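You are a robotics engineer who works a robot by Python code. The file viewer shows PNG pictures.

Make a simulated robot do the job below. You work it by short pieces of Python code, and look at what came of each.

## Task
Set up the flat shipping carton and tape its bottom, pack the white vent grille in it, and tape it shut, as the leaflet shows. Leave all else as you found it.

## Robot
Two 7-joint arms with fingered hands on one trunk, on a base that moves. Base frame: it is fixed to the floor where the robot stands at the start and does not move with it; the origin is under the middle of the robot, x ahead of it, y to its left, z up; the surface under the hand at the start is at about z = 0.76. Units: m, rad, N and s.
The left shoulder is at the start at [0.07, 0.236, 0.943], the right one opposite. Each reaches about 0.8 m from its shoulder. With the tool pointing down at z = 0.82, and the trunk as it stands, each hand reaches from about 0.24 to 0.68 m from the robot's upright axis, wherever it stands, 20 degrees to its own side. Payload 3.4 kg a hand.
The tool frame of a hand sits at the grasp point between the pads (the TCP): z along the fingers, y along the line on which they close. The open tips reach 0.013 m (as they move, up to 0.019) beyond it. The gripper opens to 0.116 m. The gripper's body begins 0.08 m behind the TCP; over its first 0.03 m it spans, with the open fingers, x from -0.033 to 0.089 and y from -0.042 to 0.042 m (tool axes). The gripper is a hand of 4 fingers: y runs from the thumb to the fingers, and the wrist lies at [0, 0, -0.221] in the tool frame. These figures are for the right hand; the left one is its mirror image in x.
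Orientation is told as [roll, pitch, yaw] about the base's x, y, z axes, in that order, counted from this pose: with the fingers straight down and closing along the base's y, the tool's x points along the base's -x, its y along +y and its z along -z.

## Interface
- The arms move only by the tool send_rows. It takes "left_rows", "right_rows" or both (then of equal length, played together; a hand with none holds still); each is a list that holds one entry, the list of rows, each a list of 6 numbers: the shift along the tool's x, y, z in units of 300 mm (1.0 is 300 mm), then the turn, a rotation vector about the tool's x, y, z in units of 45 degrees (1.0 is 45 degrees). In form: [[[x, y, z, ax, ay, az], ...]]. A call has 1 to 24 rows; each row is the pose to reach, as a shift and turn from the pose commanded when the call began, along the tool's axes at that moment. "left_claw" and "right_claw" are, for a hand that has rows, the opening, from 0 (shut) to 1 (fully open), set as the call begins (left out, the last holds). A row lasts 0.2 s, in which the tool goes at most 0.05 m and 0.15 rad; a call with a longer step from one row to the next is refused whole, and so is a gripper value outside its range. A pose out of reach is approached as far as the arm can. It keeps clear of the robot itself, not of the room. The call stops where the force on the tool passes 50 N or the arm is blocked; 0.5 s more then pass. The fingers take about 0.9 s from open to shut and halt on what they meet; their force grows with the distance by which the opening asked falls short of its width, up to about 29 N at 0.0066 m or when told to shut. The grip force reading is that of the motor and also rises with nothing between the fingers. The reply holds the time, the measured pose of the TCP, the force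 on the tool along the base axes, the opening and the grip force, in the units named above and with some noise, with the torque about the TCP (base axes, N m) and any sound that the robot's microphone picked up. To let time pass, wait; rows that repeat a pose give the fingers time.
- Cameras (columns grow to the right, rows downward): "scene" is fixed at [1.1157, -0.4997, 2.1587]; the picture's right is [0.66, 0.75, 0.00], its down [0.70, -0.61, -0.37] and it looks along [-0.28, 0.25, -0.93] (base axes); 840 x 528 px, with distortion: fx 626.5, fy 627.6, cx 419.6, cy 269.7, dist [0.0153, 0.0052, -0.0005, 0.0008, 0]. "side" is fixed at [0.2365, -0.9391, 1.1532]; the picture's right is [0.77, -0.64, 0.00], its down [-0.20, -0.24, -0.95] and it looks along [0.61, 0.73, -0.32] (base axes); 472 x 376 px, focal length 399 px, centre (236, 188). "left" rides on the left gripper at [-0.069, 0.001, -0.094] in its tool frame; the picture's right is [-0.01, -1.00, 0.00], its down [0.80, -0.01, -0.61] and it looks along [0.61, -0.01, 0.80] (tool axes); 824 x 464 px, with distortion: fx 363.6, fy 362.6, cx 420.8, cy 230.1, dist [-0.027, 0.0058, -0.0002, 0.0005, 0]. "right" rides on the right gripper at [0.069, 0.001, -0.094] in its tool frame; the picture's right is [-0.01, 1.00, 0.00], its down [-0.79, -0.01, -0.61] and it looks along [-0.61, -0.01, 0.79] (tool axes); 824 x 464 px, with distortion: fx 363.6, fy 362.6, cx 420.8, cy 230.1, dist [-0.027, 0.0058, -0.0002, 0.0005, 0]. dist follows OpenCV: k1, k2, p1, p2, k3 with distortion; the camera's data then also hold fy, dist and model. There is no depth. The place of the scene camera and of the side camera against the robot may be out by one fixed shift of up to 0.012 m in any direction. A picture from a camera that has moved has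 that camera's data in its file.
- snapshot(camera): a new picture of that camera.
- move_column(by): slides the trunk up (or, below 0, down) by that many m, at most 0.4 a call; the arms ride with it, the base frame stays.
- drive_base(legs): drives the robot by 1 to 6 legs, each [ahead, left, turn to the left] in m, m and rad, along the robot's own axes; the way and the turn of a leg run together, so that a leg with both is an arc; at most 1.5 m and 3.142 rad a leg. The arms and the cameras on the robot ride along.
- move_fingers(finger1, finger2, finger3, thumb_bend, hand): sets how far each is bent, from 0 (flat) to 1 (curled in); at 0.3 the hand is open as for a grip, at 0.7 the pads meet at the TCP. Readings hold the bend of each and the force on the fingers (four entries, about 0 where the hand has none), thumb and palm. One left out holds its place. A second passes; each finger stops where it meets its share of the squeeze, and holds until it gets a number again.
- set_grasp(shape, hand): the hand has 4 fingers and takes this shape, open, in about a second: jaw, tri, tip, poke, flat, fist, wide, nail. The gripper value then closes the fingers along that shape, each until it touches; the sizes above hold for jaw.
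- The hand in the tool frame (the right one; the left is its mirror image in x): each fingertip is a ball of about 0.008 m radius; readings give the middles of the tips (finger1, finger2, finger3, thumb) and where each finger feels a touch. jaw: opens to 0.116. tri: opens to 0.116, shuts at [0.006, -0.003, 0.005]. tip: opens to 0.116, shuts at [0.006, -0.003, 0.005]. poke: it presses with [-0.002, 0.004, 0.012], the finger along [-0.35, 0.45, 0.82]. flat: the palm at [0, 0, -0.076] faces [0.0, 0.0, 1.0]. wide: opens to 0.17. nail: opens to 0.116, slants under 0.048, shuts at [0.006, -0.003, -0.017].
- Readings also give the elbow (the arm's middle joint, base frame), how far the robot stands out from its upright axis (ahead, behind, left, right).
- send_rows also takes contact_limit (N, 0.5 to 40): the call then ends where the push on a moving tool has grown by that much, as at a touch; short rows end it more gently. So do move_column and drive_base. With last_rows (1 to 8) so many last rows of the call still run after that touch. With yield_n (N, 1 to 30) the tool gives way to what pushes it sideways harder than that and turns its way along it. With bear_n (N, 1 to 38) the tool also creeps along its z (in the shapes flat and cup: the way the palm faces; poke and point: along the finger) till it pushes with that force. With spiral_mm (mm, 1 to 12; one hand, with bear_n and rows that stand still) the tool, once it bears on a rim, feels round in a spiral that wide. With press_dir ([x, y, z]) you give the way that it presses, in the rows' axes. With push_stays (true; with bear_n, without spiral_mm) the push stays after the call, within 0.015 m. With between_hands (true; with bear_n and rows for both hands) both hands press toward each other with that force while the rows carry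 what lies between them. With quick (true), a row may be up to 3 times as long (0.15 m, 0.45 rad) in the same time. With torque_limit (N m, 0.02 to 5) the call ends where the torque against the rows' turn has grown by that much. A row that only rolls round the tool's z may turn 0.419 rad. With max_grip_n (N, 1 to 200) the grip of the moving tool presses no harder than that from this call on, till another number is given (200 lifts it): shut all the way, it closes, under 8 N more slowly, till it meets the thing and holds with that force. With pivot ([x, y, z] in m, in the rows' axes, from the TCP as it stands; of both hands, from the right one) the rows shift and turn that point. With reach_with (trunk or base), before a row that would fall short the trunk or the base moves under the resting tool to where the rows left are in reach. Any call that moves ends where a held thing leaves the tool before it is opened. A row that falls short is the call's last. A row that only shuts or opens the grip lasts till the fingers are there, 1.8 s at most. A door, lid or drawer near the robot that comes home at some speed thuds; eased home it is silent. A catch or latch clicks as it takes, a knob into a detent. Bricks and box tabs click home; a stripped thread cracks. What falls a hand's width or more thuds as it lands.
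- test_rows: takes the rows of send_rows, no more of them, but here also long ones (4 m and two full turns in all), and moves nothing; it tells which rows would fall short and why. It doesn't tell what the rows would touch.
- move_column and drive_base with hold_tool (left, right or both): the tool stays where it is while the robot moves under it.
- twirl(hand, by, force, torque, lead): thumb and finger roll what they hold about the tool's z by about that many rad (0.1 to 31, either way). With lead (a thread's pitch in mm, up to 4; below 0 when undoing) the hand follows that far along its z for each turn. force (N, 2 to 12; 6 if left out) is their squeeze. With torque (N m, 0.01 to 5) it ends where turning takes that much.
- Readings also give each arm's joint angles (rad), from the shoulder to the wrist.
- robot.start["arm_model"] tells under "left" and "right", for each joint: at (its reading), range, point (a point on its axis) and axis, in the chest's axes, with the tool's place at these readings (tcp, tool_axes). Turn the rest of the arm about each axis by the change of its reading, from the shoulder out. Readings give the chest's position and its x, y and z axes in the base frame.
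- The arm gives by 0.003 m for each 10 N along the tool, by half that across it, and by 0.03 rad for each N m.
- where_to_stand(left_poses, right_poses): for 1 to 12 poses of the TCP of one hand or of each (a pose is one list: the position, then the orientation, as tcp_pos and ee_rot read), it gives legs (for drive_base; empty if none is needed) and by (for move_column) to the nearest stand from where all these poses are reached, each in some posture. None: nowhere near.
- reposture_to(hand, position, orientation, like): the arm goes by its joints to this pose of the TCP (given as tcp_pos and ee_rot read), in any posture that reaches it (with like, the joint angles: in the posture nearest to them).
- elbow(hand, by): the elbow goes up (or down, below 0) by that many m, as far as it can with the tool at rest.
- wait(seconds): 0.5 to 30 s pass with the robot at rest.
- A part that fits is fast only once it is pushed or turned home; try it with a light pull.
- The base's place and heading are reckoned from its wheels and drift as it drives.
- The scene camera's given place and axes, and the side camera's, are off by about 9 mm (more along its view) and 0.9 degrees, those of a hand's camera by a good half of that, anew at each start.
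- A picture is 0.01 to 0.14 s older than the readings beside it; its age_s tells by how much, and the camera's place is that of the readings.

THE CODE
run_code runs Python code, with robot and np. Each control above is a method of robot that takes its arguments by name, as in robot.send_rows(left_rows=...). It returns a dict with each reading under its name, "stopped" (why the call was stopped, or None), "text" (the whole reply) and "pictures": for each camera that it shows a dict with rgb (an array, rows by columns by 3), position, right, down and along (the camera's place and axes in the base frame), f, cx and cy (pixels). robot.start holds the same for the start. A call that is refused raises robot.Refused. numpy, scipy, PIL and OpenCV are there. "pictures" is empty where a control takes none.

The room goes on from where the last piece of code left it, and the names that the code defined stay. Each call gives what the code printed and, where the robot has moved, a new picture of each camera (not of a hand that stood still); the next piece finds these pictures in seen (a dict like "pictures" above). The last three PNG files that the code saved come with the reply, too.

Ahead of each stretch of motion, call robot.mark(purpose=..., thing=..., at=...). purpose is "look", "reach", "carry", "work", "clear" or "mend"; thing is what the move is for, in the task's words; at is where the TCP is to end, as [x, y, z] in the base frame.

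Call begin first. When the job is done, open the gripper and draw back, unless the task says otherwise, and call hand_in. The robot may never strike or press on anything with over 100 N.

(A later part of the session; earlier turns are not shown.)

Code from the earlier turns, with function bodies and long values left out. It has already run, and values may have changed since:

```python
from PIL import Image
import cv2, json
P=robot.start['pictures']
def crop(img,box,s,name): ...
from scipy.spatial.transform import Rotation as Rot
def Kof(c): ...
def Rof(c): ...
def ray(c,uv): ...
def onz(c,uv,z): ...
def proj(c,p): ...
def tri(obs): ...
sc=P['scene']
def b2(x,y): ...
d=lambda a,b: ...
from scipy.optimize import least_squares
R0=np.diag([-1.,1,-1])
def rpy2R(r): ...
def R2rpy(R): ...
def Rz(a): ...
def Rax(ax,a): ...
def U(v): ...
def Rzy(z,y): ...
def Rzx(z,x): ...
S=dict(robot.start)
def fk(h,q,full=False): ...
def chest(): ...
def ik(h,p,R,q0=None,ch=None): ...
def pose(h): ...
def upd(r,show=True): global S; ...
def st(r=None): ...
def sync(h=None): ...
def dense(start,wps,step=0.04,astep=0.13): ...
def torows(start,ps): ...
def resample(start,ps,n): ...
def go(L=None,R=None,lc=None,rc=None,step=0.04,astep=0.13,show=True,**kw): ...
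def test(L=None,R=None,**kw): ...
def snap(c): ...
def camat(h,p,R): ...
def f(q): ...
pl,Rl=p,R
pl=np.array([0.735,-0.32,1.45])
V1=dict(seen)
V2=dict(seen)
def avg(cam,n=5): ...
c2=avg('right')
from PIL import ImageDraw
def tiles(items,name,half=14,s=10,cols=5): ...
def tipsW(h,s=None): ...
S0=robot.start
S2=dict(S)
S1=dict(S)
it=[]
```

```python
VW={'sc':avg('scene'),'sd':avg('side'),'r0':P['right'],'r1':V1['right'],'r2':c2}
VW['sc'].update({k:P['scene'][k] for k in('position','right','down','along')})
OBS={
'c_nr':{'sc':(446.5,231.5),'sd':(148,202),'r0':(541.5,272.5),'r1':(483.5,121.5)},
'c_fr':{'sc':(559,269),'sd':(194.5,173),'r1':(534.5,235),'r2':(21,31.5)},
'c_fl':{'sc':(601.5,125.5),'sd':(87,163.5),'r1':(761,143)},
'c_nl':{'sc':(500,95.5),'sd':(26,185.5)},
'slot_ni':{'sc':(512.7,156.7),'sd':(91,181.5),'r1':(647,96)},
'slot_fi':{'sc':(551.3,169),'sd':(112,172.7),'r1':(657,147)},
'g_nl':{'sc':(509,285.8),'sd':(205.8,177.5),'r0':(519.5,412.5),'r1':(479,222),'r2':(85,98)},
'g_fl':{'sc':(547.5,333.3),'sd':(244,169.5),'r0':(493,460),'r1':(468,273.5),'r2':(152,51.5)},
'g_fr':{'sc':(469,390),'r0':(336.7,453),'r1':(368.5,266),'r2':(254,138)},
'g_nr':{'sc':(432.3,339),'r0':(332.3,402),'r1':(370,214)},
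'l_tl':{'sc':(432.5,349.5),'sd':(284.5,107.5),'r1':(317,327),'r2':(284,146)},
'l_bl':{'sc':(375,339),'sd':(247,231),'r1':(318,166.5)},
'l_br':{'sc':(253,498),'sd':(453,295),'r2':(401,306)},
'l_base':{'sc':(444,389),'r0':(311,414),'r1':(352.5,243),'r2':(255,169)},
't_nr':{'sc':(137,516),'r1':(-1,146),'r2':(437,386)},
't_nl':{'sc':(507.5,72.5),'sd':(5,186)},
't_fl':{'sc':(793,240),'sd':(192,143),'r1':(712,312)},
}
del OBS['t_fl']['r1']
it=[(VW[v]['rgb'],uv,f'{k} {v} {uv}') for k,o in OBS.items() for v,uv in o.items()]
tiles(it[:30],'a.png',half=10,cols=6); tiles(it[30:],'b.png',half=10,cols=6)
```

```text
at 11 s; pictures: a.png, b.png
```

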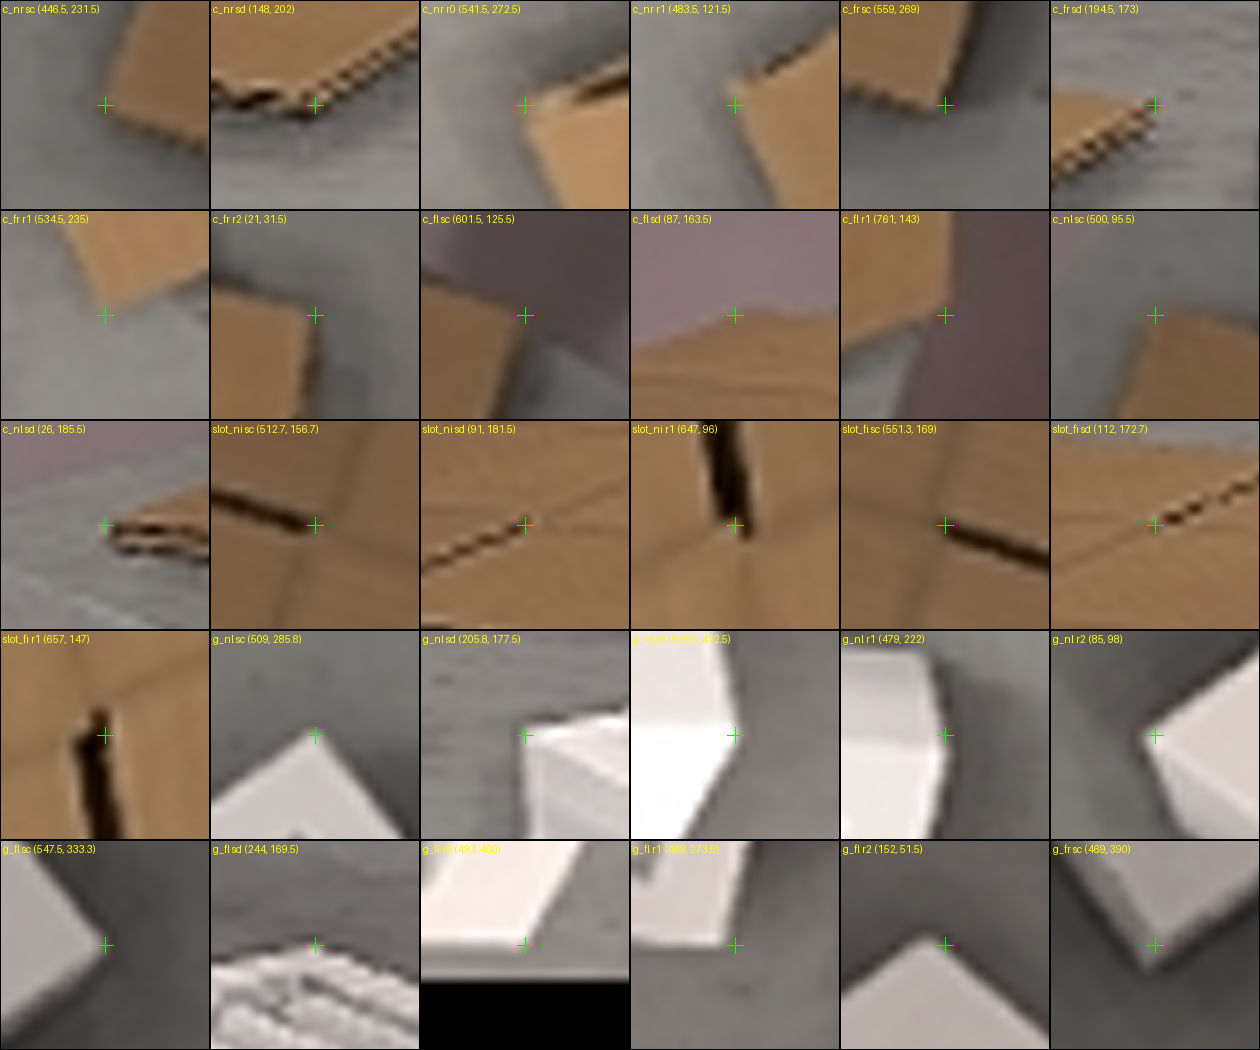

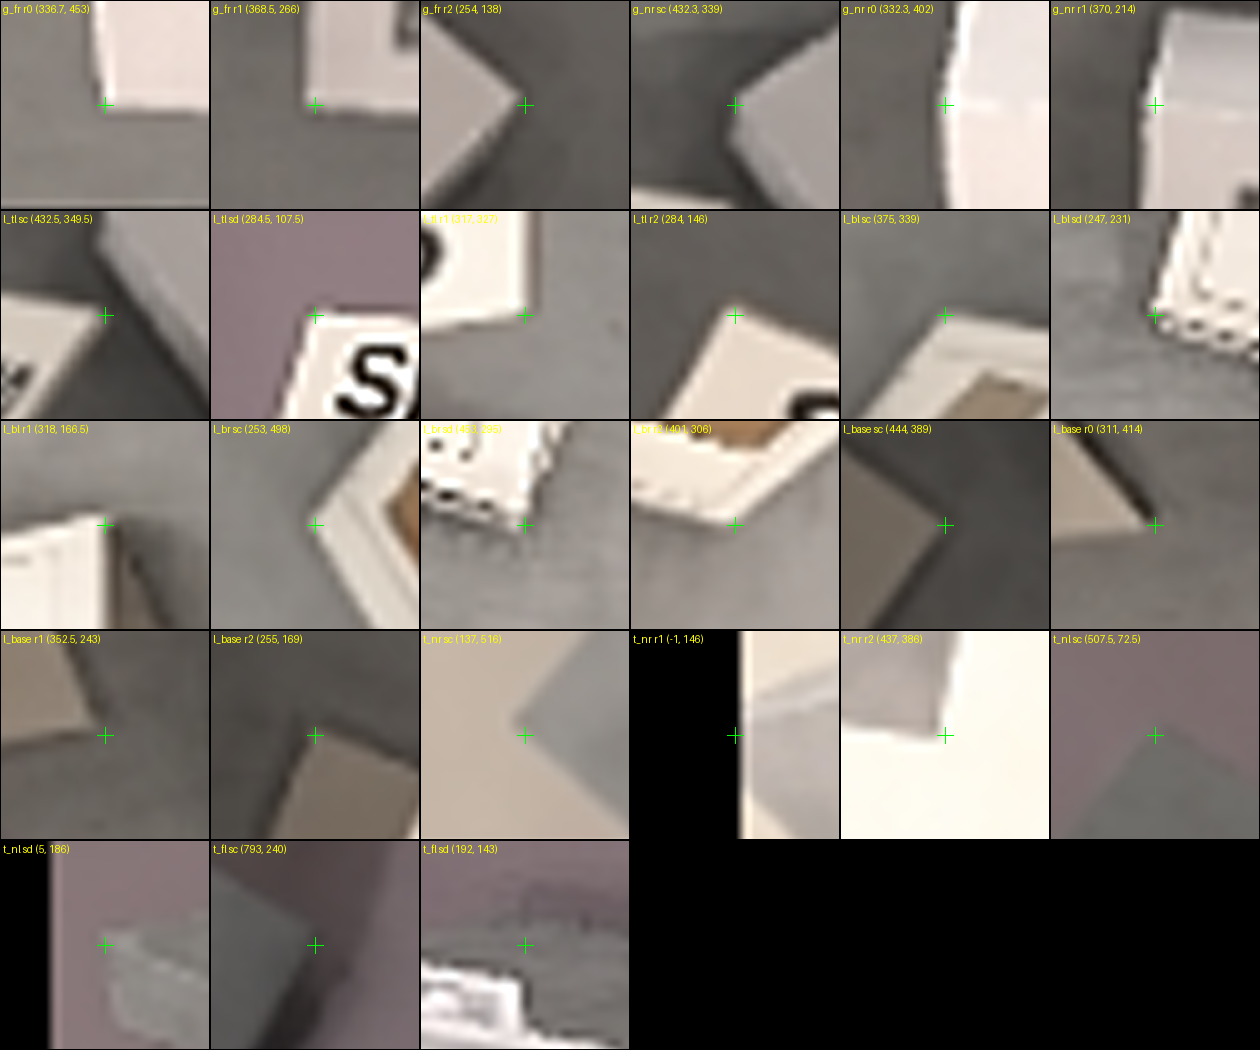

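```python
def adj(k,v,du,dv): OBS[k][v]=(OBS[k][v][0]+du,OBS[k][v][1]+dv)
for a in [('c_nr','sd',-.7,-.7),('c_nr','r1',-.8,-1),('c_fr','sc',-.7,.3),('c_fr','sd',0,-.3),('c_fl','r1',.4,-1),('c_nl','sc',-.3,-1),('c_nl','sd',0,.3),('slot_ni','r1',0,.3),('slot_fi','r1',-1,-1.2),
 ('g_nl','sc',0,-.4),('g_nl','sd',0,-.2),('g_nl','r0',.2,-1),('g_nl','r1',0,1),('g_nl','r2',-1.4,0),('g_fl','r1',-1.2,0),('g_fl','r2',-1.7,-.8),('g_fr','r0',0,.3),('g_fr','r1',-.9,.2),('g_fr','r2',-.4,-.8),('g_nr','sc',0,-.5),('g_nr','r1',-1,0),('g_nr','r0',-.2,0),
 ('l_tl','sc',-.3,-.2),('l_tl','r1',.3,-.4),('l_tl','r2',-.5,-.8),('l_bl','r1',.5,-.9),('l_br','sc',-.5,-.2),('l_br','sd',-.3,0),('l_br','r2',-.5,0),('l_base','r0',0,.2),('l_base','r1',-.3,-.4),('t_nr','sc',-1.3,-1.2),('t_nr','r2',-.7,.3),('t_nl','sc',0,-.8),('t_nl','sd',-.5,-1.2),('t_fl','sc',.4,-1)]: adj(*a)
del OBS['t_nr']['r1']; del OBS['t_fl']; del OBS['c_fl']['sd']
it=[]
for h in('right','left'):
    for i,t in enumerate(tipsW(h,S0)):
        uv=proj(P[h],t); it.append((P[h]['rgb'],uv,f'{h}{i} {uv.round(1)}'))
tiles(it,'a.png',half=45,s=4,cols=4)
```

```text
at 11 s; pictures: a.png
```

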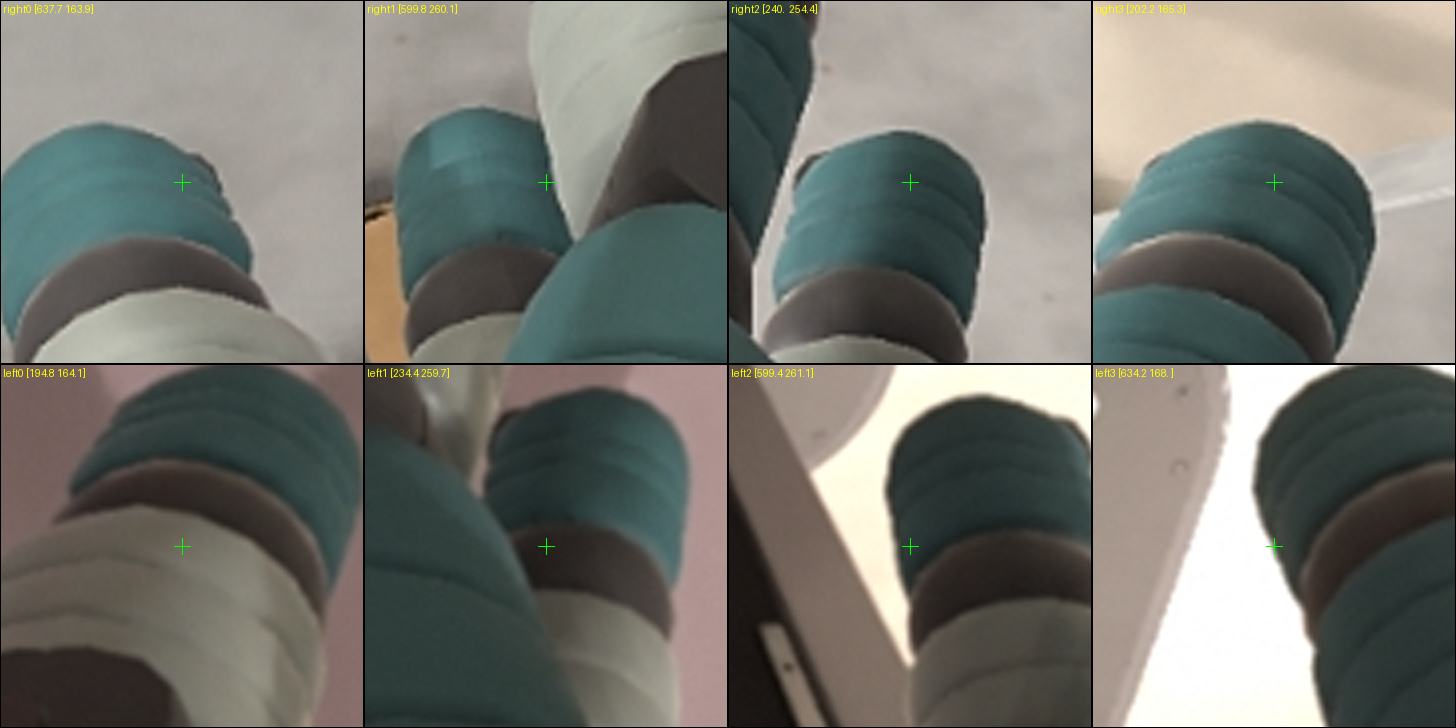

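```python
KN=[] # (camname, camdict, point, uv, sigma)
def kn(cn,c,s,h,i,uv,sg=0.7): KN.append((cn,c,tipsW(h,s)[i],np.array(uv,float),sg))
for c,s,h,i,d in [(P['scene'],S0,'right',1,(-5.5,-8.8)),(P['scene'],S0,'right',2,(-6,-8.6)),(P['scene'],S0,'right',3,(-6.4,-8.3)),(P['scene'],S0,'left',2,(-6,-8.3)),(P['scene'],S0,'left',3,(-6.3,-8.3)),
  (V1['scene'],S1,'right',1,(-5.2,-8.7)),(V1['scene'],S1,'right',2,(-5.5,-8.5)),(V1['scene'],S1,'right',3,(-5.3,-8.3)),(V2['scene'],S2,'right',0,(-5,-9.3)),(V2['scene'],S2,'right',1,(-4.5,-10)),(V2['scene'],S2,'right',2,(-6,-10))]:
    kn('scene',c,s,h,i,proj(c,tipsW(h,s)[i])+d)
for i,d in [(0,(-.6,-3.2)),(2,(-.5,-4.2)),(3,(-.3,-3.8))]: kn('side',P['side'],S0,'right',i,proj(P['side'],tipsW('right',S0)[i])+d,0.5)
nom=np.array([[0.019,0.066,0.005],[-0.019,0.066,0.005],[-0.019,-0.066,0.005],[0.019,-0.066,0.005]])
for h,uvs in(('right',[(619,176),(584,263.5),(236.5,263.5),(199,176.5)]),('left',[(210,145),(247.5,242.5),(617,245),(659,148)])):
    p,R=np.array(S0[h+'_tcp_pos']),rpy2R(S0[h+'_ee_rot'])
    for i in range(4): KN.append((h,P[h],p+R@(nom[i]*[1 if h=='right' else -1,1,1]),np.array(uvs[i],float),3.))
CN={'sc':'scene','sd':'side','r0':'right','r1':'right','r2':'right'}
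COR={k:np.zeros(6) for k in('scene','side','right','left')}
def cor(c,n,x=None):
    x=COR[n] if x is None else x; R=Rof(c); c=dict(c); c['position']=c['position']+R@x[:3]; R=R@Rot.from_rotvec(x[3:]).as_matrix()
    c['right'],c['down'],c['along']=R.T; return c
def BA():
    global PT
    names=list(OBS); X0=np.array([tri([(cor(VW[v],CN[v]),uv) for v,uv in OBS[k].items()])[0] for k in names]); cams=list(COR)
    def f(x):
        cx={n:x[6*i:6*i+6] for i,n in enumerate(cams)}; X=x[24:].reshape(-1,3); e=[]
        cc={v:cor(VW[v],CN[v],cx[CN[v]]) for v in VW}
        for j,k in enumerate(names):
            for v,uv in OBS[k].items(): e+=list((proj(cc[v],X[j])-uv)/(0.6 if v in('sc','sd') else 1.0))
        for n,c,p,uv,sg in KN: e+=list((proj(cor(c,n,cx[n]),p)-uv)/sg)
        for n in cams:
            k=1 if n in('scene','side') else .5; e+=list(cx[n][:3]/(0.009*k))+list(cx[n][3:]/(0.011*k))
        return np.array(e)
    r=least_squares(f,np.r_[np.concatenate([COR[n] for n in cams]),X0.ravel()],loss='soft_l1',x_scale=0.01)
    for i,n in enumerate(cams): COR[n]=r.x[6*i:6*i+6]
    PT=dict(zip(names,r.x[24:].reshape(-1,3))); print('rms',np.sqrt(np.mean(r.fun**2)),np.abs(r.fun).max()); print(COR)
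BA()
for k,v in PT.items(): print(k,v)
cs=cor(VW['sc'],'scene');cd=cor(VW['sd'],'side');cr1=cor(VW['r1'],'right');cr2=cor(VW['r2'],'right')
crop(V1['scene']['rgb'],(200,0,420,260),5,'a.png')
```

```text
rms 0.449512764221863 1.234536570255033
{'scene': array([-0.0018,  0.0027, -0.0064, -0.0117,  0.0114, -0.0031]), 'side': array([-0.0031,  0.0037,  0.0021, -0.0074,  0.0034,  0.0079]), 'right': array([ 0.003 , -0.0024, -0.0047,  0.0027,  0.0047, -0.0056]), 'left': array([-0.0052,  0.0054,  0.0019, -0.0011, -0.0011,  0.0006])}
c_nr [ 0.6954 -0.0216  0.7712]
c_fr [0.944  0.1128 0.7732]
c_fl [0.7353 0.4943 0.7655]
c_nl [0.4905 0.3592 0.7664]
slot_ni [0.6517 0.248  0.7726]
slot_fi [0.7412 0.2977 0.7715]
g_nl [ 0.8987 -0.0118  0.7951]
g_fl [ 1.0378 -0.0269  0.7959]
g_fr [ 1.0142 -0.2459  0.7964]
g_nr [ 0.8753 -0.2305  0.7957]
l_tl [ 0.9314 -0.29    1.0246]
l_bl [ 0.7847 -0.3231  0.7643]
l_br [ 0.8761 -0.7342  0.7641]
l_base [ 0.9728 -0.2811  0.7628]
t_nr [ 0.7419 -0.9343  0.7583]
t_nl [0.4468 0.4316 0.7604]
at 11 s; pictures: a.png
```

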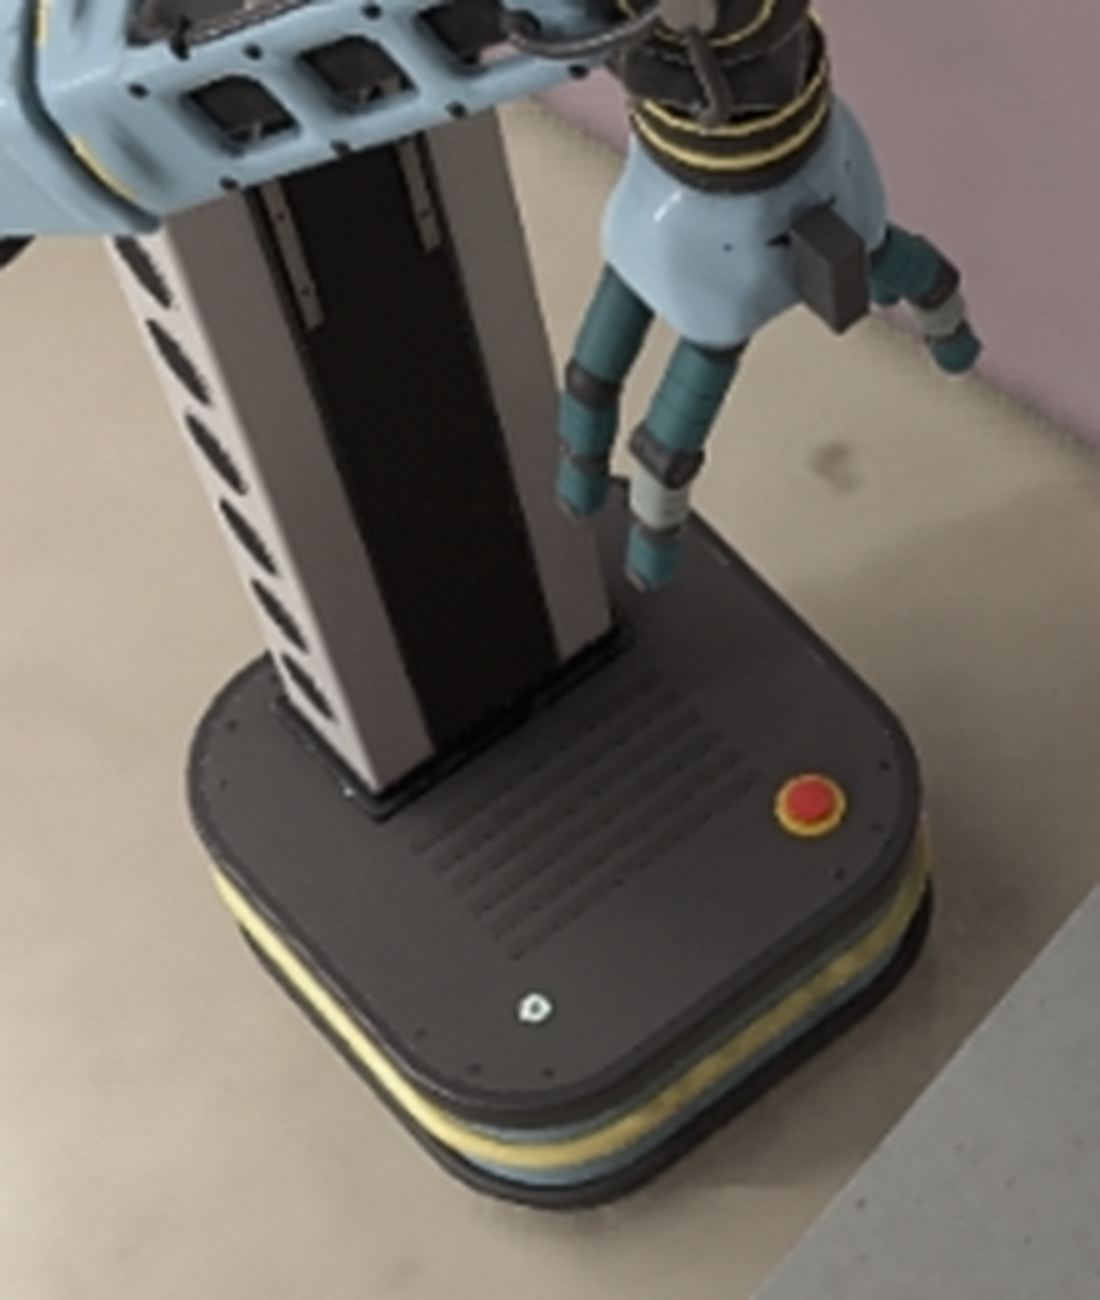

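```python
ZT=0.76
ev=U((PT['t_nl']-PT['t_nr'])*[1,1,0]); eu=np.cross(ev,[0,0,1]); ez=np.array([0,0,1.]); TO=PT['t_nl']*[1,1,0]
TA=np.arctan2(eu[1],eu[0]); print('table angle',np.degrees(TA))
RT=np.array([eu,ev,ez]).T
def W(u,v,z): return TO+RT@np.array([u,v,z],float)
def T(p): return RT.T@(np.array(p)-TO)
for k,v in PT.items(): print(k,T(v))
z5=lambda x,y:(200+x/5-.5,y/5-.5)
for z in(0.2,0.25,0.3): print(z,'col',onz(cs,z5(378,795),z),onz(cs,z5(615,628),z),onz(cs,z5(285,700),z),'base',onz(cs,z5(650,1055),z),onz(cs,z5(860,890),z),onz(cs,z5(300,950),z),onz(cs,z5(800,615),z))
print('leg foot',T(onz(cr1,(217,68),0)),T(onz(cd,(62,376),0.0)))
print('leg top',[T(onz(cd,(30,207),z)) for z in(0.7,0.72)])
hub=tri([(cr1,(262.5,353)),(cr2,(424,127))]);rol=tri([(cr1,(268,376.5)),(cr2,(442.5,100.5))]);print('hub',T(hub[0]),hub[1],'roller',T(rol[0]),rol[1])
z10=lambda x,y:(370+x/10-.5,80+y/10-.5)
for z in(0.80,0.81):
    for k,v in {'end_l':(512,1170),'end_r':(568,1175),'top_l':(545,722),'top_r':(600,728)}.items(): print(k,T(onz(cr2,z10(*v),z)))
print('ltr',T(onz(cr2,(484,238),1.0246)))
for k,v in {'t_fr':(487,120),'t2_n':(459,329),'t2_f':(497,129)}.items(): print(k,T(onz(cr2,v,0.76)))
print('wall',T(onz(cs,(345,43),0)),T(onz(cs,(465,118),0)),'handle',T(onz(cs,(657,268),0.77)),T(onz(cs,(680,229),0.77)),'brass',T(onz(cs,(652,378),0.78)),'robot',T([0,0,0]))
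```

```text
table angle 12.189244029099644
c_nr [ 0.1473 -0.4955  0.7712]
c_fr [ 0.4186 -0.4166  0.7732]
c_fl [0.2952 0.0004 0.7655]
c_nl [ 0.0274 -0.08    0.7664]
slot_ni [ 0.1615 -0.2228  0.7726]
slot_fi [ 0.2594 -0.193   0.7715]
g_nl [ 0.3481 -0.5289  0.7951]
g_fl [ 0.4808 -0.5729  0.7959]
g_fr [ 0.4115 -0.7821  0.7964]
g_nr [ 0.279  -0.7377  0.7957]
l_tl [ 0.3213 -0.8077  1.0246]
l_bl [ 0.1709 -0.8091  0.7643]
l_br [ 0.1734 -1.2301  0.7641]
l_base [ 0.3637 -0.8077  0.7628]
t_nr [-0.     -1.3974  0.7583]
t_nl [0.     0.     0.7604]
0.2 col [-0.0972 -0.0918  0.2   ] [-0.0964  0.1238  0.2   ] [-0.205 -0.095  0.2  ] base [ 0.1932 -0.0742  0.2   ] [0.1893 0.1194 0.2   ] [-0.0326 -0.2082  0.2   ] [-0.016   0.2335  0.2   ]
0.25 col [-0.0663 -0.1023  0.25  ] [-0.0655  0.1078  0.25  ] [-0.1713 -0.1054  0.25  ] base [ 0.2168 -0.0851  0.25  ] [0.2129 0.1035 0.25  ] [-0.0033 -0.2158  0.25  ] [0.0129 0.2147 0.25  ]
0.3 col [-0.0353 -0.1128  0.3   ] [-0.0346  0.0918  0.3   ] [-0.1376 -0.1159  0.3   ] base [ 0.2403 -0.0961  0.3   ] [0.2366 0.0877 0.3   ] [ 0.026  -0.2233  0.3   ] [0.0418 0.1959 0.3   ]
leg foot [ 0.053  -1.3372  0.    ] [ 0.0455 -0.0444  0.    ]
leg top [array([ 0.0239, -0.0903,  0.7   ]), array([ 0.0007, -0.1438,  0.72  ])]
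hub [ 0.642  -1.1481  0.8113] [0.0008, 0.0008] roller [ 0.7536 -1.1874  0.8105] [0.0004, 0.0004]
end_l [ 0.4564 -1.1944  0.8   ]
end_r [ 0.4624 -1.2117  0.8   ]
top_l [ 0.5811 -1.1729  0.8   ]
top_r [ 0.5883 -1.1902  0.8   ]
end_l [ 0.4514 -1.1883  0.81  ]
end_r [ 0.4573 -1.2053  0.81  ]
top_l [ 0.5745 -1.1671  0.81  ]
top_r [ 0.5816 -1.1841  0.81  ]
ltr [ 0.3246 -1.2282  1.0246]
t_fr [ 0.8395 -1.4039  0.76  ]
t2_n [ 0.1584 -1.439   0.76  ]
t2_f [ 0.833  -1.4544  0.76  ]
wall [-0.8886  0.2785  0.    ] [-0.2601  0.2764  0.    ] handle [ 0.6061 -0.2711  0.77  ] [ 0.6018 -0.1468  0.77  ] brass [ 0.7224 -0.5159  0.78  ] robot [-0.5279 -0.3275  0.    ]
at 11 s; pictures: none, as the robot has not moved
```

```python
def chest_at(u,v,hd,z):
    R=Rz(np.degrees(TA)+hd); return W(u,v,z)+R@np.array([0.004,0.004,0]),R@np.array(S0['chest axes']).T
def Rdown(yaw_t): return RT@Rz(yaw_t)@R0
def segdist(a,b,c,d):
    s=np.linspace(0,1,30)[:,None]; A=a+(b-a)*s; B=c+(d-c)*s; return np.linalg.norm(A[:,None]-B[None],axis=2).min()
LT=(W(0.322,-0.808,1.025),W(0.325,-1.228,1.025))
for stand in[(-0.08,-0.95,30,1.325),(-0.08,-0.95,30,1.28),(-0.07,-0.98,30,1.325),(-0.07,-0.95,40,1.325),(-0.07,-0.98,40,1.30)]:
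    ch=chest_at(*stand); q=S0['right_joint angles']
    for z in(1.15,0.95,0.772):
        q,e1,e2=ik('right',W(0.54,-1.19,z),Rdown(10),q,ch); _,_,pts=fk('right',q,True); pw=pts@ch[1].T+ch[0]
        print(stand,z,q.round(2),round(e1,4),round(e2,3),'elbow',T(pw[3]),'clear',round(min(segdist(pw[3],pw[5],*LT),segdist(pw[1],pw[3],*LT)),3))
```

```text
(-0.08, -0.95, 30, 1.325) 1.15 [ 1.55  1.51 -1.41  1.56  1.57 -1.71 -1.17] 0.0 0.0 elbow [ 0.2719 -1.3288  1.3288] clear 0.321
(-0.08, -0.95, 30, 1.325) 0.95 [ 1.2   1.4  -1.63  1.43  1.57 -1.15 -1.19] 0.0 0.0 elbow [ 0.2897 -1.3109  1.2968] clear 0.228
(-0.08, -0.95, 30, 1.325) 0.772 [ 0.81  0.93 -1.58  0.76  1.75 -0.82 -1.47] 0.0 0.0 elbow [ 0.3158 -1.2245  1.1972] clear 0.121
(-0.08, -0.95, 30, 1.28) 1.15 [ 1.61  1.48 -1.33  1.52  1.56 -1.85 -1.18] 0.0 0.0 elbow [ 0.2784 -1.3232  1.2889] clear 0.28
(-0.08, -0.95, 30, 1.28) 0.95 [ 1.28  1.46 -1.58  1.5   1.56 -1.27 -1.18] 0.0 0.0 elbow [ 0.2803 -1.321   1.263 ] clear 0.212
(-0.08, -0.95, 30, 1.28) 0.772 [ 0.92  1.1  -1.64  1.02  1.67 -0.87 -1.33] 0.0 0.0 elbow [ 0.3151 -1.2573  1.188 ] clear 0.117
(-0.07, -0.98, 30, 1.325) 1.15 [ 1.54  1.49 -1.4   1.64  1.58 -1.71 -1.07] 0.0 0.0 elbow [ 0.2869 -1.3546  1.3285] clear 0.322
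(-0.07, -0.98, 30, 1.325) 0.95 [ 1.2   1.38 -1.62  1.51  1.52 -1.16 -1.09] 0.0 0.0 elbow [ 0.3032 -1.3371  1.2951] clear 0.231
(-0.07, -0.98, 30, 1.325) 0.772 [ 0.84  0.95 -1.61  0.88  1.66 -0.81 -1.31] 0.0 0.0 elbow [ 0.3274 -1.2564  1.2017] clear 0.128
(-0.07, -0.95, 40, 1.325) 1.15 [ 1.66  1.86 -1.5   1.71  1.57 -1.73 -1.2 ] 0.0 0.0 elbow [ 0.2694 -1.3218  1.3228] clear 0.313
(-0.07, -0.95, 40, 1.325) 0.95 [ 1.41  1.72 -1.92  1.58  1.59 -1.07 -1.2 ] 0.0 0.0 elbow [ 0.2977 -1.3033  1.3178] clear 0.237
(-0.07, -0.95, 40, 1.325) 0.772 [ 0.83  1.21 -1.88  0.99  2.03 -0.61 -1.46] 0.0 0.0 elbow [ 0.3569 -1.2165  1.2358] clear 0.153
(-0.07, -0.98, 40, 1.3) 1.15 [ 1.67  1.79 -1.44  1.73  1.59 -1.8  -1.11] 0.0 0.0 elbow [ 0.2853 -1.342   1.3007] clear 0.292
(-0.07, -0.98, 40, 1.3) 0.95 [ 1.42  1.72 -1.84  1.66  1.56 -1.15 -1.11] 0.0 0.0 elbow [ 0.2998 -1.3318  1.2947] clear 0.23
(-0.07, -0.98, 40, 1.3) 0.772 [ 0.95  1.27 -1.91  1.16  1.84 -0.65 -1.26] 0.0 0.0 elbow [ 0.3592 -1.2541  1.2304] clear 0.152
at 11 s; pictures: none, as the robot has not moved
```

```python
def base(): 
    b=S['robot x, y, heading']; return np.array([b[0],b[1],0.]),b[2]
def leg_to(u,v,hd):
    p,h=base(); d=Rz(-np.degrees(h))@(W(u,v,0)-p); th=TA+np.radians(hd)-h
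    if abs(th)<1e-3: return [float(d[0]),float(d[1]),float(th)]
    V=np.array([[np.sin(th),-(1-np.cos(th))],[1-np.cos(th),np.sin(th)]])/th; a=np.linalg.solve(V,d[:2]); return [float(a[0]),float(a[1]),float(th)]
def drive(u,v,hd,**kw):
    r=upd(robot.drive_base(legs=[leg_to(u,v,hd)],**kw)); sync(); print('base in table frame',T(base()[0]),np.degrees(base()[1]-TA)); return r
def before(stand,p,R):
    "the pose now that becomes (p,R) once the base is at stand"
    b,h=base(); Rr=Rz(np.degrees(h))@Rz(np.degrees(TA)+stand[2]).T; return b+Rr@(p-W(stand[0],stand[1],0)),Rr@R
GST=(-0.07,-0.97,35)
pp=before(GST,W(0.50,-1.195,1.13),Rdown(10)); print(pp[0],np.degrees(R2rpy(pp[1])))
robot.mark(purpose='reach',thing='tape gun',at=list(W(0.54,-1.19,0.772)))
r=go(R=[pp],rc=0.7)
r=drive(-0.33,-0.97,35)
```

```text
[ 0.3368 -0.5138  1.13  ] [  0.       0.     -25.0573]
t 14.7 stopped: None base [-0.0006, -0.0022, -0.001] chest z 1.3207
  left [0.3933, 0.235, 1.2995] [ 0.   0.1 -0.1] F [0.7, -1.1, -0.3] T [0.02, -0.01, -0.01] gap 0.1157 gf 0.2 ff [0.0, 0.1, 0.0, 0.1, 0.0, 0.0] q [ 1.89  1.   -1.29  1.92 -1.19  2.01 -0.54]
  right [0.3354, -0.5144, 1.1282] [  0.2   0.  -25.2] F [-0.1, 0.1, 0.6] T [0.01, -0.01, 0.01] gap 0.0796 gf 0.0 ff [0.0, 0.0, 0.0, 0.0, 0.0, 0.0] q [ 1.34  1.83 -1.3   1.89  1.65 -1.6  -1.06]
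t 19.0 stopped: None base [0.3388, -0.5841, 0.863] chest z 1.3204
  left [0.4162, -0.1333, 1.3005] [ 0.2  0.1 49.1] F [0.6, 0.2, -0.1] T [-0.01, 0.02, 0.02] gap 0.1157 gf 0.2 ff [0.1, 0.0, 0.0, 0.0, 0.1, 0.0] q [ 1.89  1.01 -1.29  1.92 -1.19  2.02 -0.54]
  right [0.9449, -0.6664, 1.127] [ 0.1 -0.2 24.2] F [0.7, -0.4, -0.4] T [0.0, -0.03, 0.02] gap 0.0796 gf 0.0 ff [0.0, 0.0, 0.1, 0.0, 0.0, 0.0] q [ 1.34  1.83 -1.29  1.9   1.64 -1.6  -1.06]
base in table frame [-0.3201 -0.97    0.    ] 37.2570136906904
at 19 s; pictures: scene, right, left, side
```

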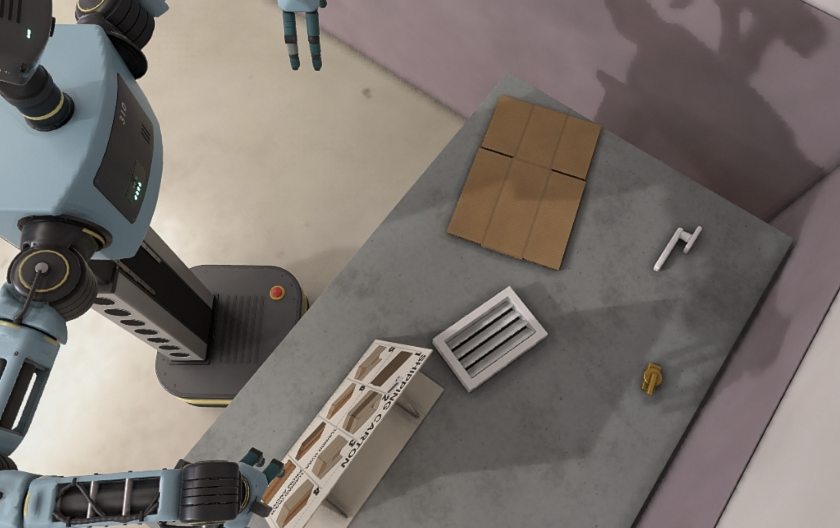

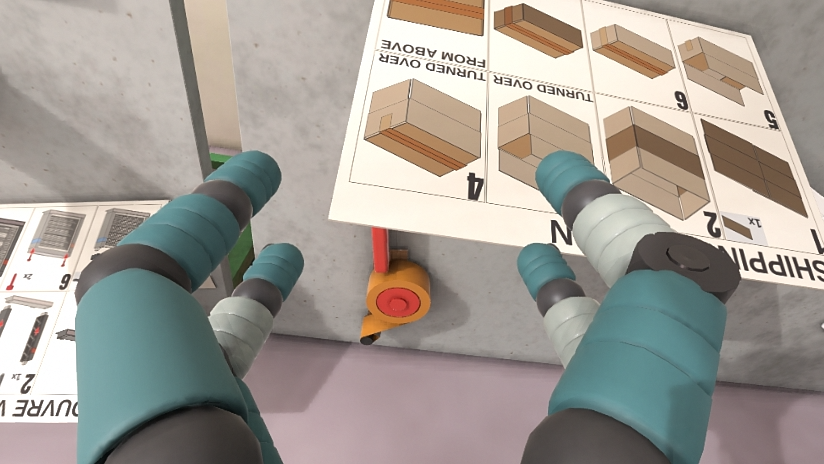

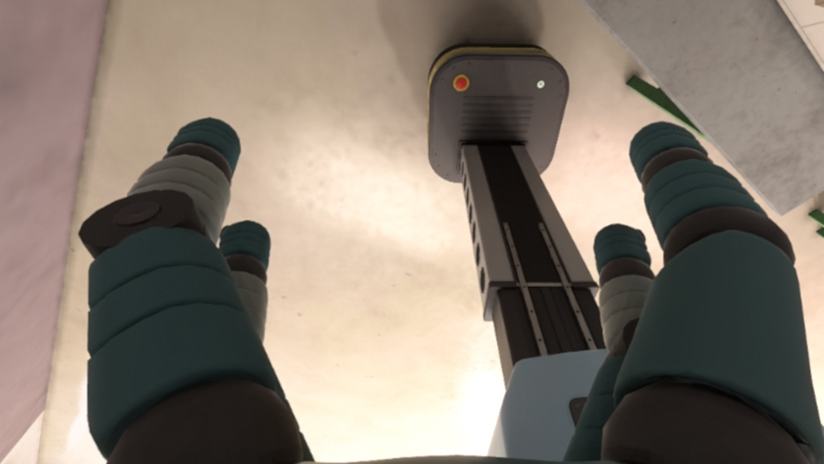

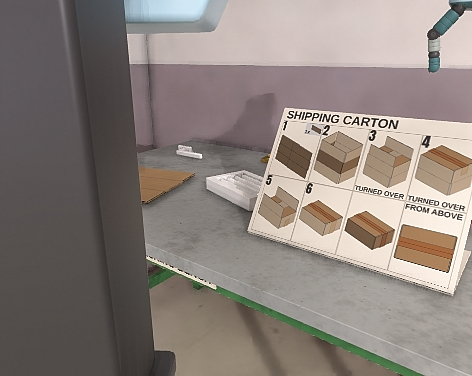

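```python
V3=dict(seen); S3=dict(S)
crop(seen['right']['rgb'],(340,210,450,360),9,'b.png')
crop(seen['right']['rgb'],(350,0,824,260),3,'c.png')
DR=np.zeros(3) # true = Rz(DR[2])*(odo-base)+base+DR[:2]
def o2t(p,d=None):
    d=DR if d is None else d; b=base()[0]; return (np.array(p)-b)@Rz(np.degrees(d[2])).T+b+[d[0],d[1],0]
def t2o(p,d=None):
    d=DR if d is None else d; b=base()[0]; return (np.array(p)-b-[d[0],d[1],0])@Rz(np.degrees(d[2]))+b
def hc(c,h,d=None):
    "hand camera, corrected, in the true frame"
    d=DR if d is None else d; c=cor(c,h); R=Rz(np.degrees(d[2])); c['position']=o2t(c['position'],d)
    for k in('right','down','along'): c[k]=R@c[k]
    return c
btn=onz(cs,z5(811,803),0.27); lamp=onz(cs,z5(535,1008),0.26); print(btn,lamp)
btn0=btn-[-0.0006,-0.0022,0]; lamp0=lamp-[-0.0006,-0.0022,0]
def onbase(p): b,h=base(); return b+Rz(np.degrees(h))@p
it=[(seen['scene']['rgb'],proj(cs,onbase(btn0)),'btn %s'%proj(cs,onbase(btn0)).round(1))]
for h in('left','right'):
    for i,t in enumerate(tipsW(h)): it.append((seen['scene']['rgb'],proj(cs,t),f'{h}{i} {proj(cs,t).round(1)}'))
c=hc(seen['right'],'right')
PT['l_tr']=W(0.3246,-1.2282,1.0246)
for k in('l_bl','l_tr'): it.append((c['rgb'],proj(c,PT[k]),f'{k} {proj(c,PT[k]).round(1)}'))
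it.append((c['rgb'],proj(c,hub[0]),f'hub {proj(c,hub[0]).round(1)}'))
tiles(it,'a.png',half=20,s=7,cols=4)
```

```text
[0.1476 0.1155 0.27  ] [ 0.1426 -0.1239  0.26  ]
at 19 s; pictures: b.png, c.png, a.png
```

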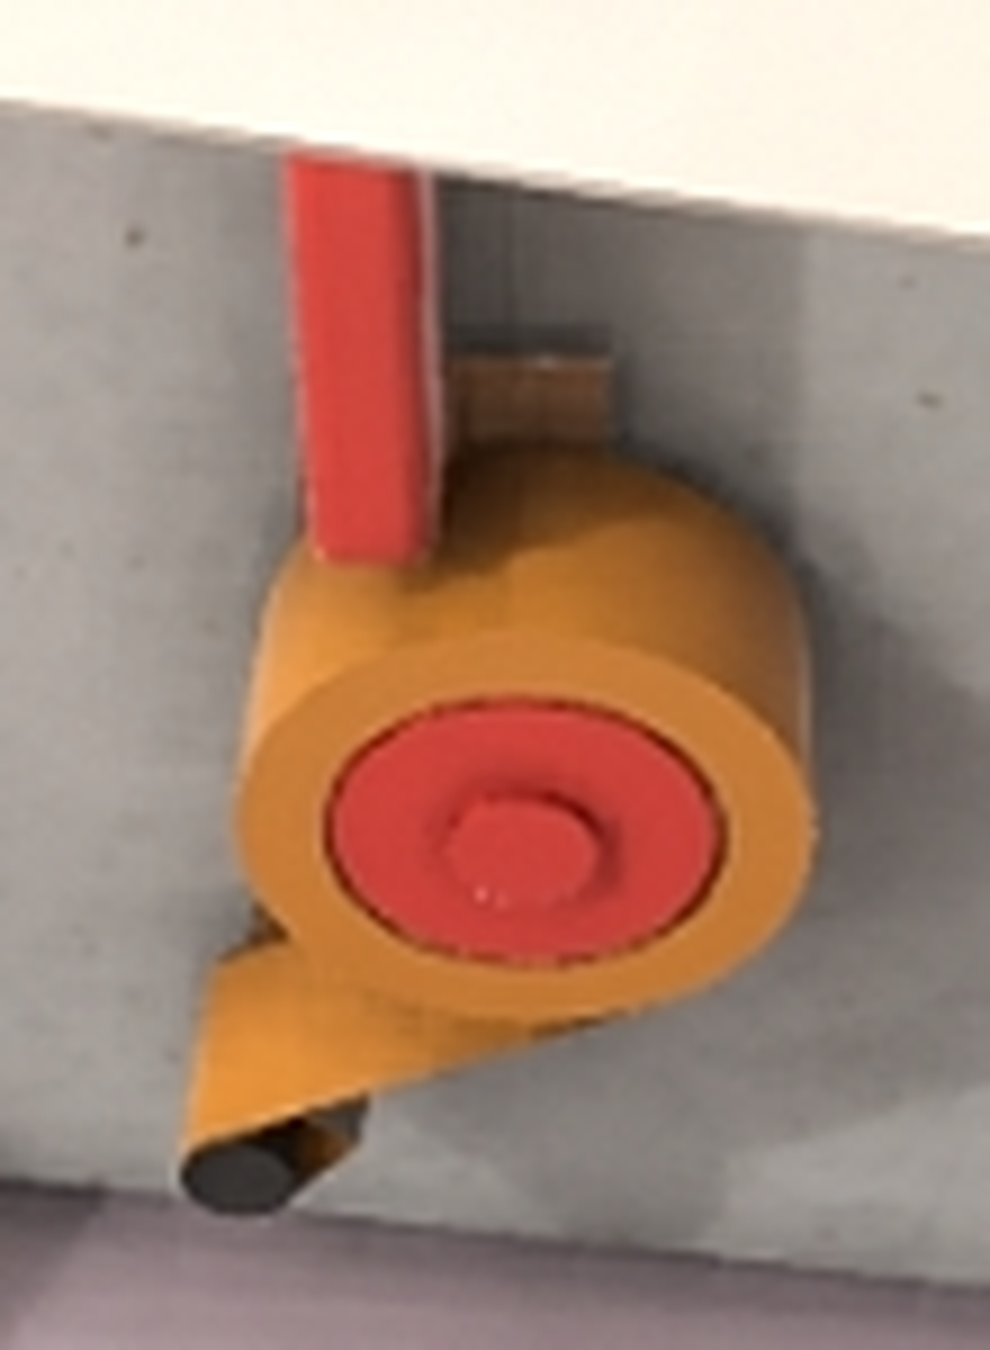

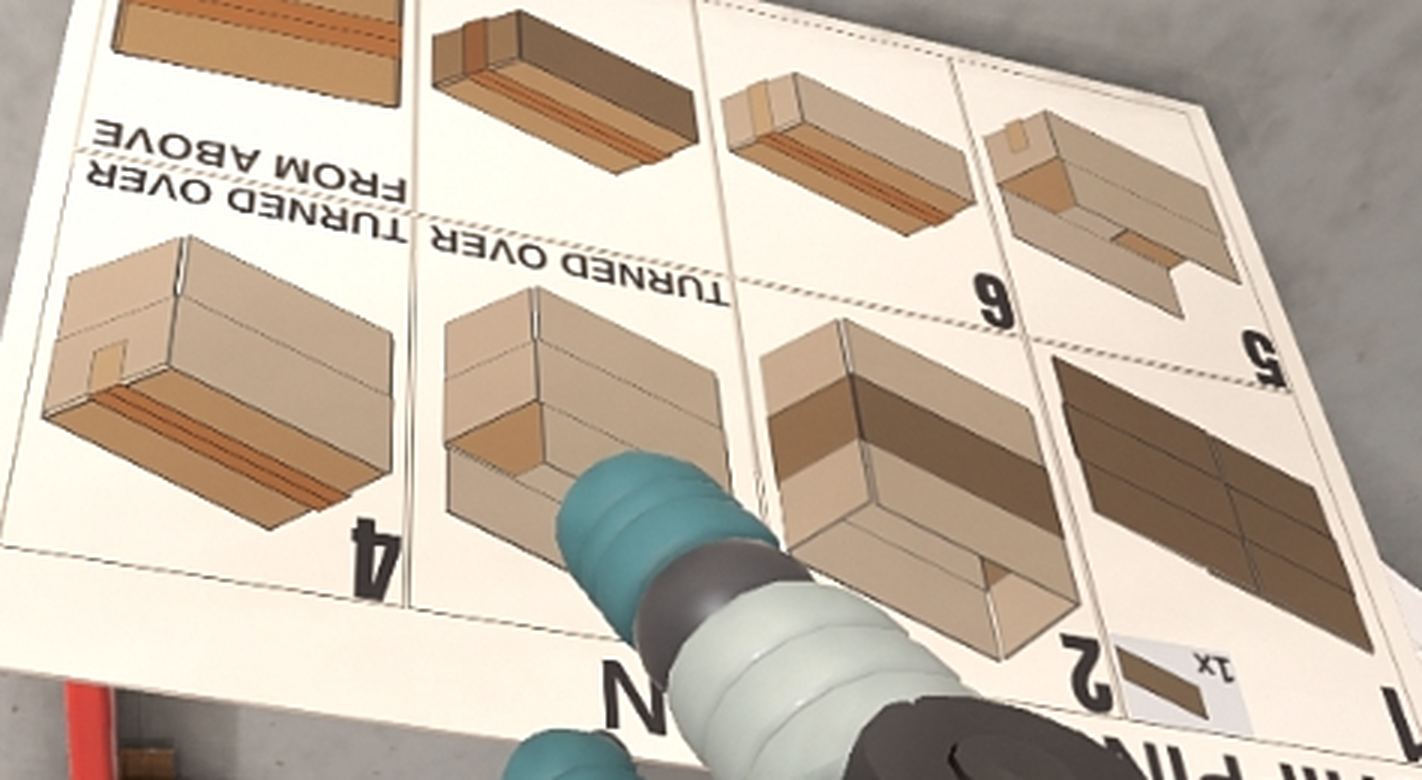

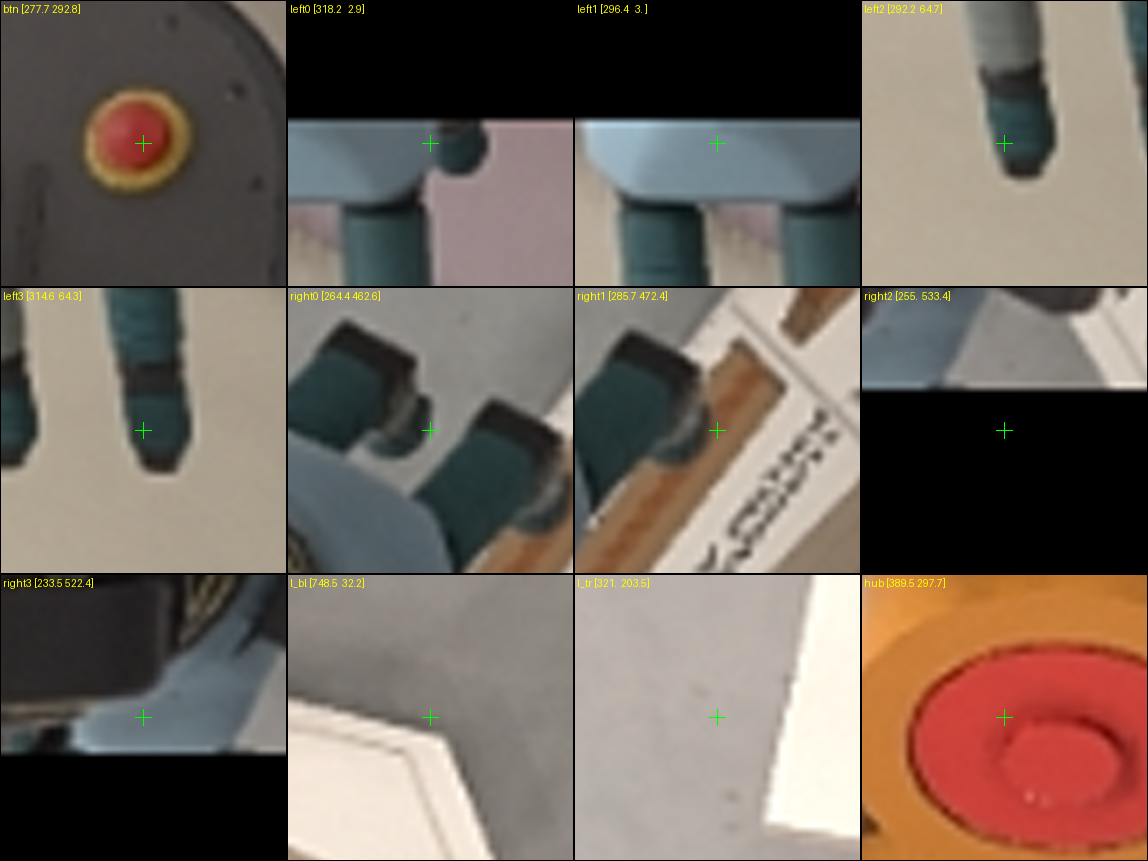

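```python
def rawpose(h): return np.array(S[h+'_tcp_pos']),rpy2R(S[h+'_ee_rot'])
def pose(h):
    p,R=rawpose(h); return o2t(p),Rz(np.degrees(DR[2]))@R
def tbase(): b,h=base(); return b+[DR[0],DR[1],0],h+DR[2]
def tips(h): p,R=pose(h); return p+np.array(S[h+'_fingertips'])@R.T
def chest(): return o2t(np.array(S['chest position'])),Rz(np.degrees(DR[2]))@np.array(S['chest axes']).T
def fitDR(fixed=[],hand=[]):
    "fixed: (cam, odo point, uv); hand: (rawcam, hand, true point, uv)"
    global DR
    d0=DR.copy()
    def f(d):
        e=[]
        for c,p,uv in fixed: e+=list((proj(c,o2t(p,d))-uv)/0.7)
        for c,h,p,uv in hand: e+=list((proj(hc(c,h,d),p)-uv)/2.)
        return np.r_[e,(d-d0)/[0.02,0.02,0.03]]
    r=least_squares(f,DR,x_scale=0.01); DR=r.x; print('DR',DR,'res',r.fun.round(1)); sync()
def leg_to(u,v,hd):
    p,h=tbase(); d=Rz(-np.degrees(h))@(W(u,v,0)-p); th=TA+np.radians(hd)-h
    if abs(th)<1e-3: return [float(d[0]),float(d[1]),float(th)]
    V=np.array([[np.sin(th),-(1-np.cos(th))],[1-np.cos(th),np.sin(th)]])/th; a=np.linalg.solve(V,d[:2]); return [float(a[0]),float(a[1]),float(th)]
def drive(u,v,hd,via=[],**kw):
    global DR
    b0=base()[0]; r=upd(robot.drive_base(legs=[leg_to(u,v,hd)],**kw),False)
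    m=base()[0]-b0; DR[:2]+=(Rz(np.degrees(DR[2]))@m-m)[:2]
    sync(); st(r); print('base in table frame',T(tbase()[0]),np.degrees(tbase()[1]-TA)); return r
def before(stand,p,R):
    b,h=tbase(); Rr=Rz(np.degrees(h))@Rz(np.degrees(TA)+stand[2]).T; return b+Rr@(p-W(stand[0],stand[1],0)),Rr@R
def st(r=None):
    r=r or S
    print('t',r.get('clock'),'stopped:',r.get('stopped'),'chest z',S['chest position'][2])
    for h in('left','right'):
        p,R=pose(h)
        print(' ',h,'T',T(p),'z',(RT.T@R[:,2]).round(2),'y',(RT.T@R[:,1]).round(2),'F',(RT.T@Rz(np.degrees(DR[2]))@S[h+'_contact_force']).round(1),'Tq',(RT.T@S[h+'_ft_torque']).round(2),'gap',S[h+'_finger_gap'],'gf',S[h+'_grip_force'],'ff',S[h+'_finger forces'],'q',np.round(S[h+'_joint angles'],2))
    known=tuple(k for k in S0 if k not in('stopped',))
    for l in r.get('text','').split('\n'):
        if l.strip() and not l.startswith(known): print('  >>',l)
fitDR([(cs,onbase(btn0),(276.8,291.9)),(cs,tipsW('left')[2],(294.8,65.7)),(cs,tipsW('left')[3],(316.9,65.9)),(cs,tipsW('right')[0],(260,461.7))],
      [(V3['right'],'right',PT['l_bl'],(750.8,35)),(V3['right'],'right',hub[0],(398,304.3)),(V3['right'],'right',PT['l_tr'],(328,219))])
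c3=hc(V3['right'],'right')
print('hub',T(tri([(cr1,(262.5,353)),(cr2,(424,127)),(c3,(398,304.3))])[0]),'roller',T(tri([(cr1,(268,376.5)),(cr2,(442.5,100.5)),(c3,(366,340.5))])[0]))
r=drive(-0.07,-0.97,35)
```

```text
DR [-0.0049  0.0047 -0.019 ] res [ 2.5 -0.5 -0.7 -1.2 -0.3 -1.6 -1.3  0.9 -0.  -0.6 -0.9 -1.4  1.2 -1.6 -0.2  0.2 -0.6]
hub [ 0.6391 -1.1451  0.8161] roller [ 0.7545 -1.1877  0.8116]
t 21.7 stopped: None chest z 1.3214
  left T [ 0.1178 -0.5534  1.3002] z [-0. -0. -1.] y [-0.57  0.82  0.  ] F [ 0.3 -1.3  0.1] Tq [0. 0. 0.] gap 0.1157 gf 0.1 ff [0.1, 0.0, 0.1, 0.1, 0.1, 0.0] q [ 1.89  1.   -1.29  1.92 -1.19  2.01 -0.54]
  right T [ 0.4974 -1.203   1.1275] z [-0.  0. -1.] y [-0.17  0.99  0.  ] F [-0.6 -0.1 -0.8] Tq [ 0.01  0.03 -0.02] gap 0.0796 gf 0.1 ff [0.0, 0.0, 0.1, 0.0, 0.0, 0.0] q [ 1.34  1.83 -1.3   1.89  1.64 -1.6  -1.06]
base in table frame [-0.0718 -0.9721  0.    ] 34.621586891683165
at 22 s; pictures: scene, right, left, side
```

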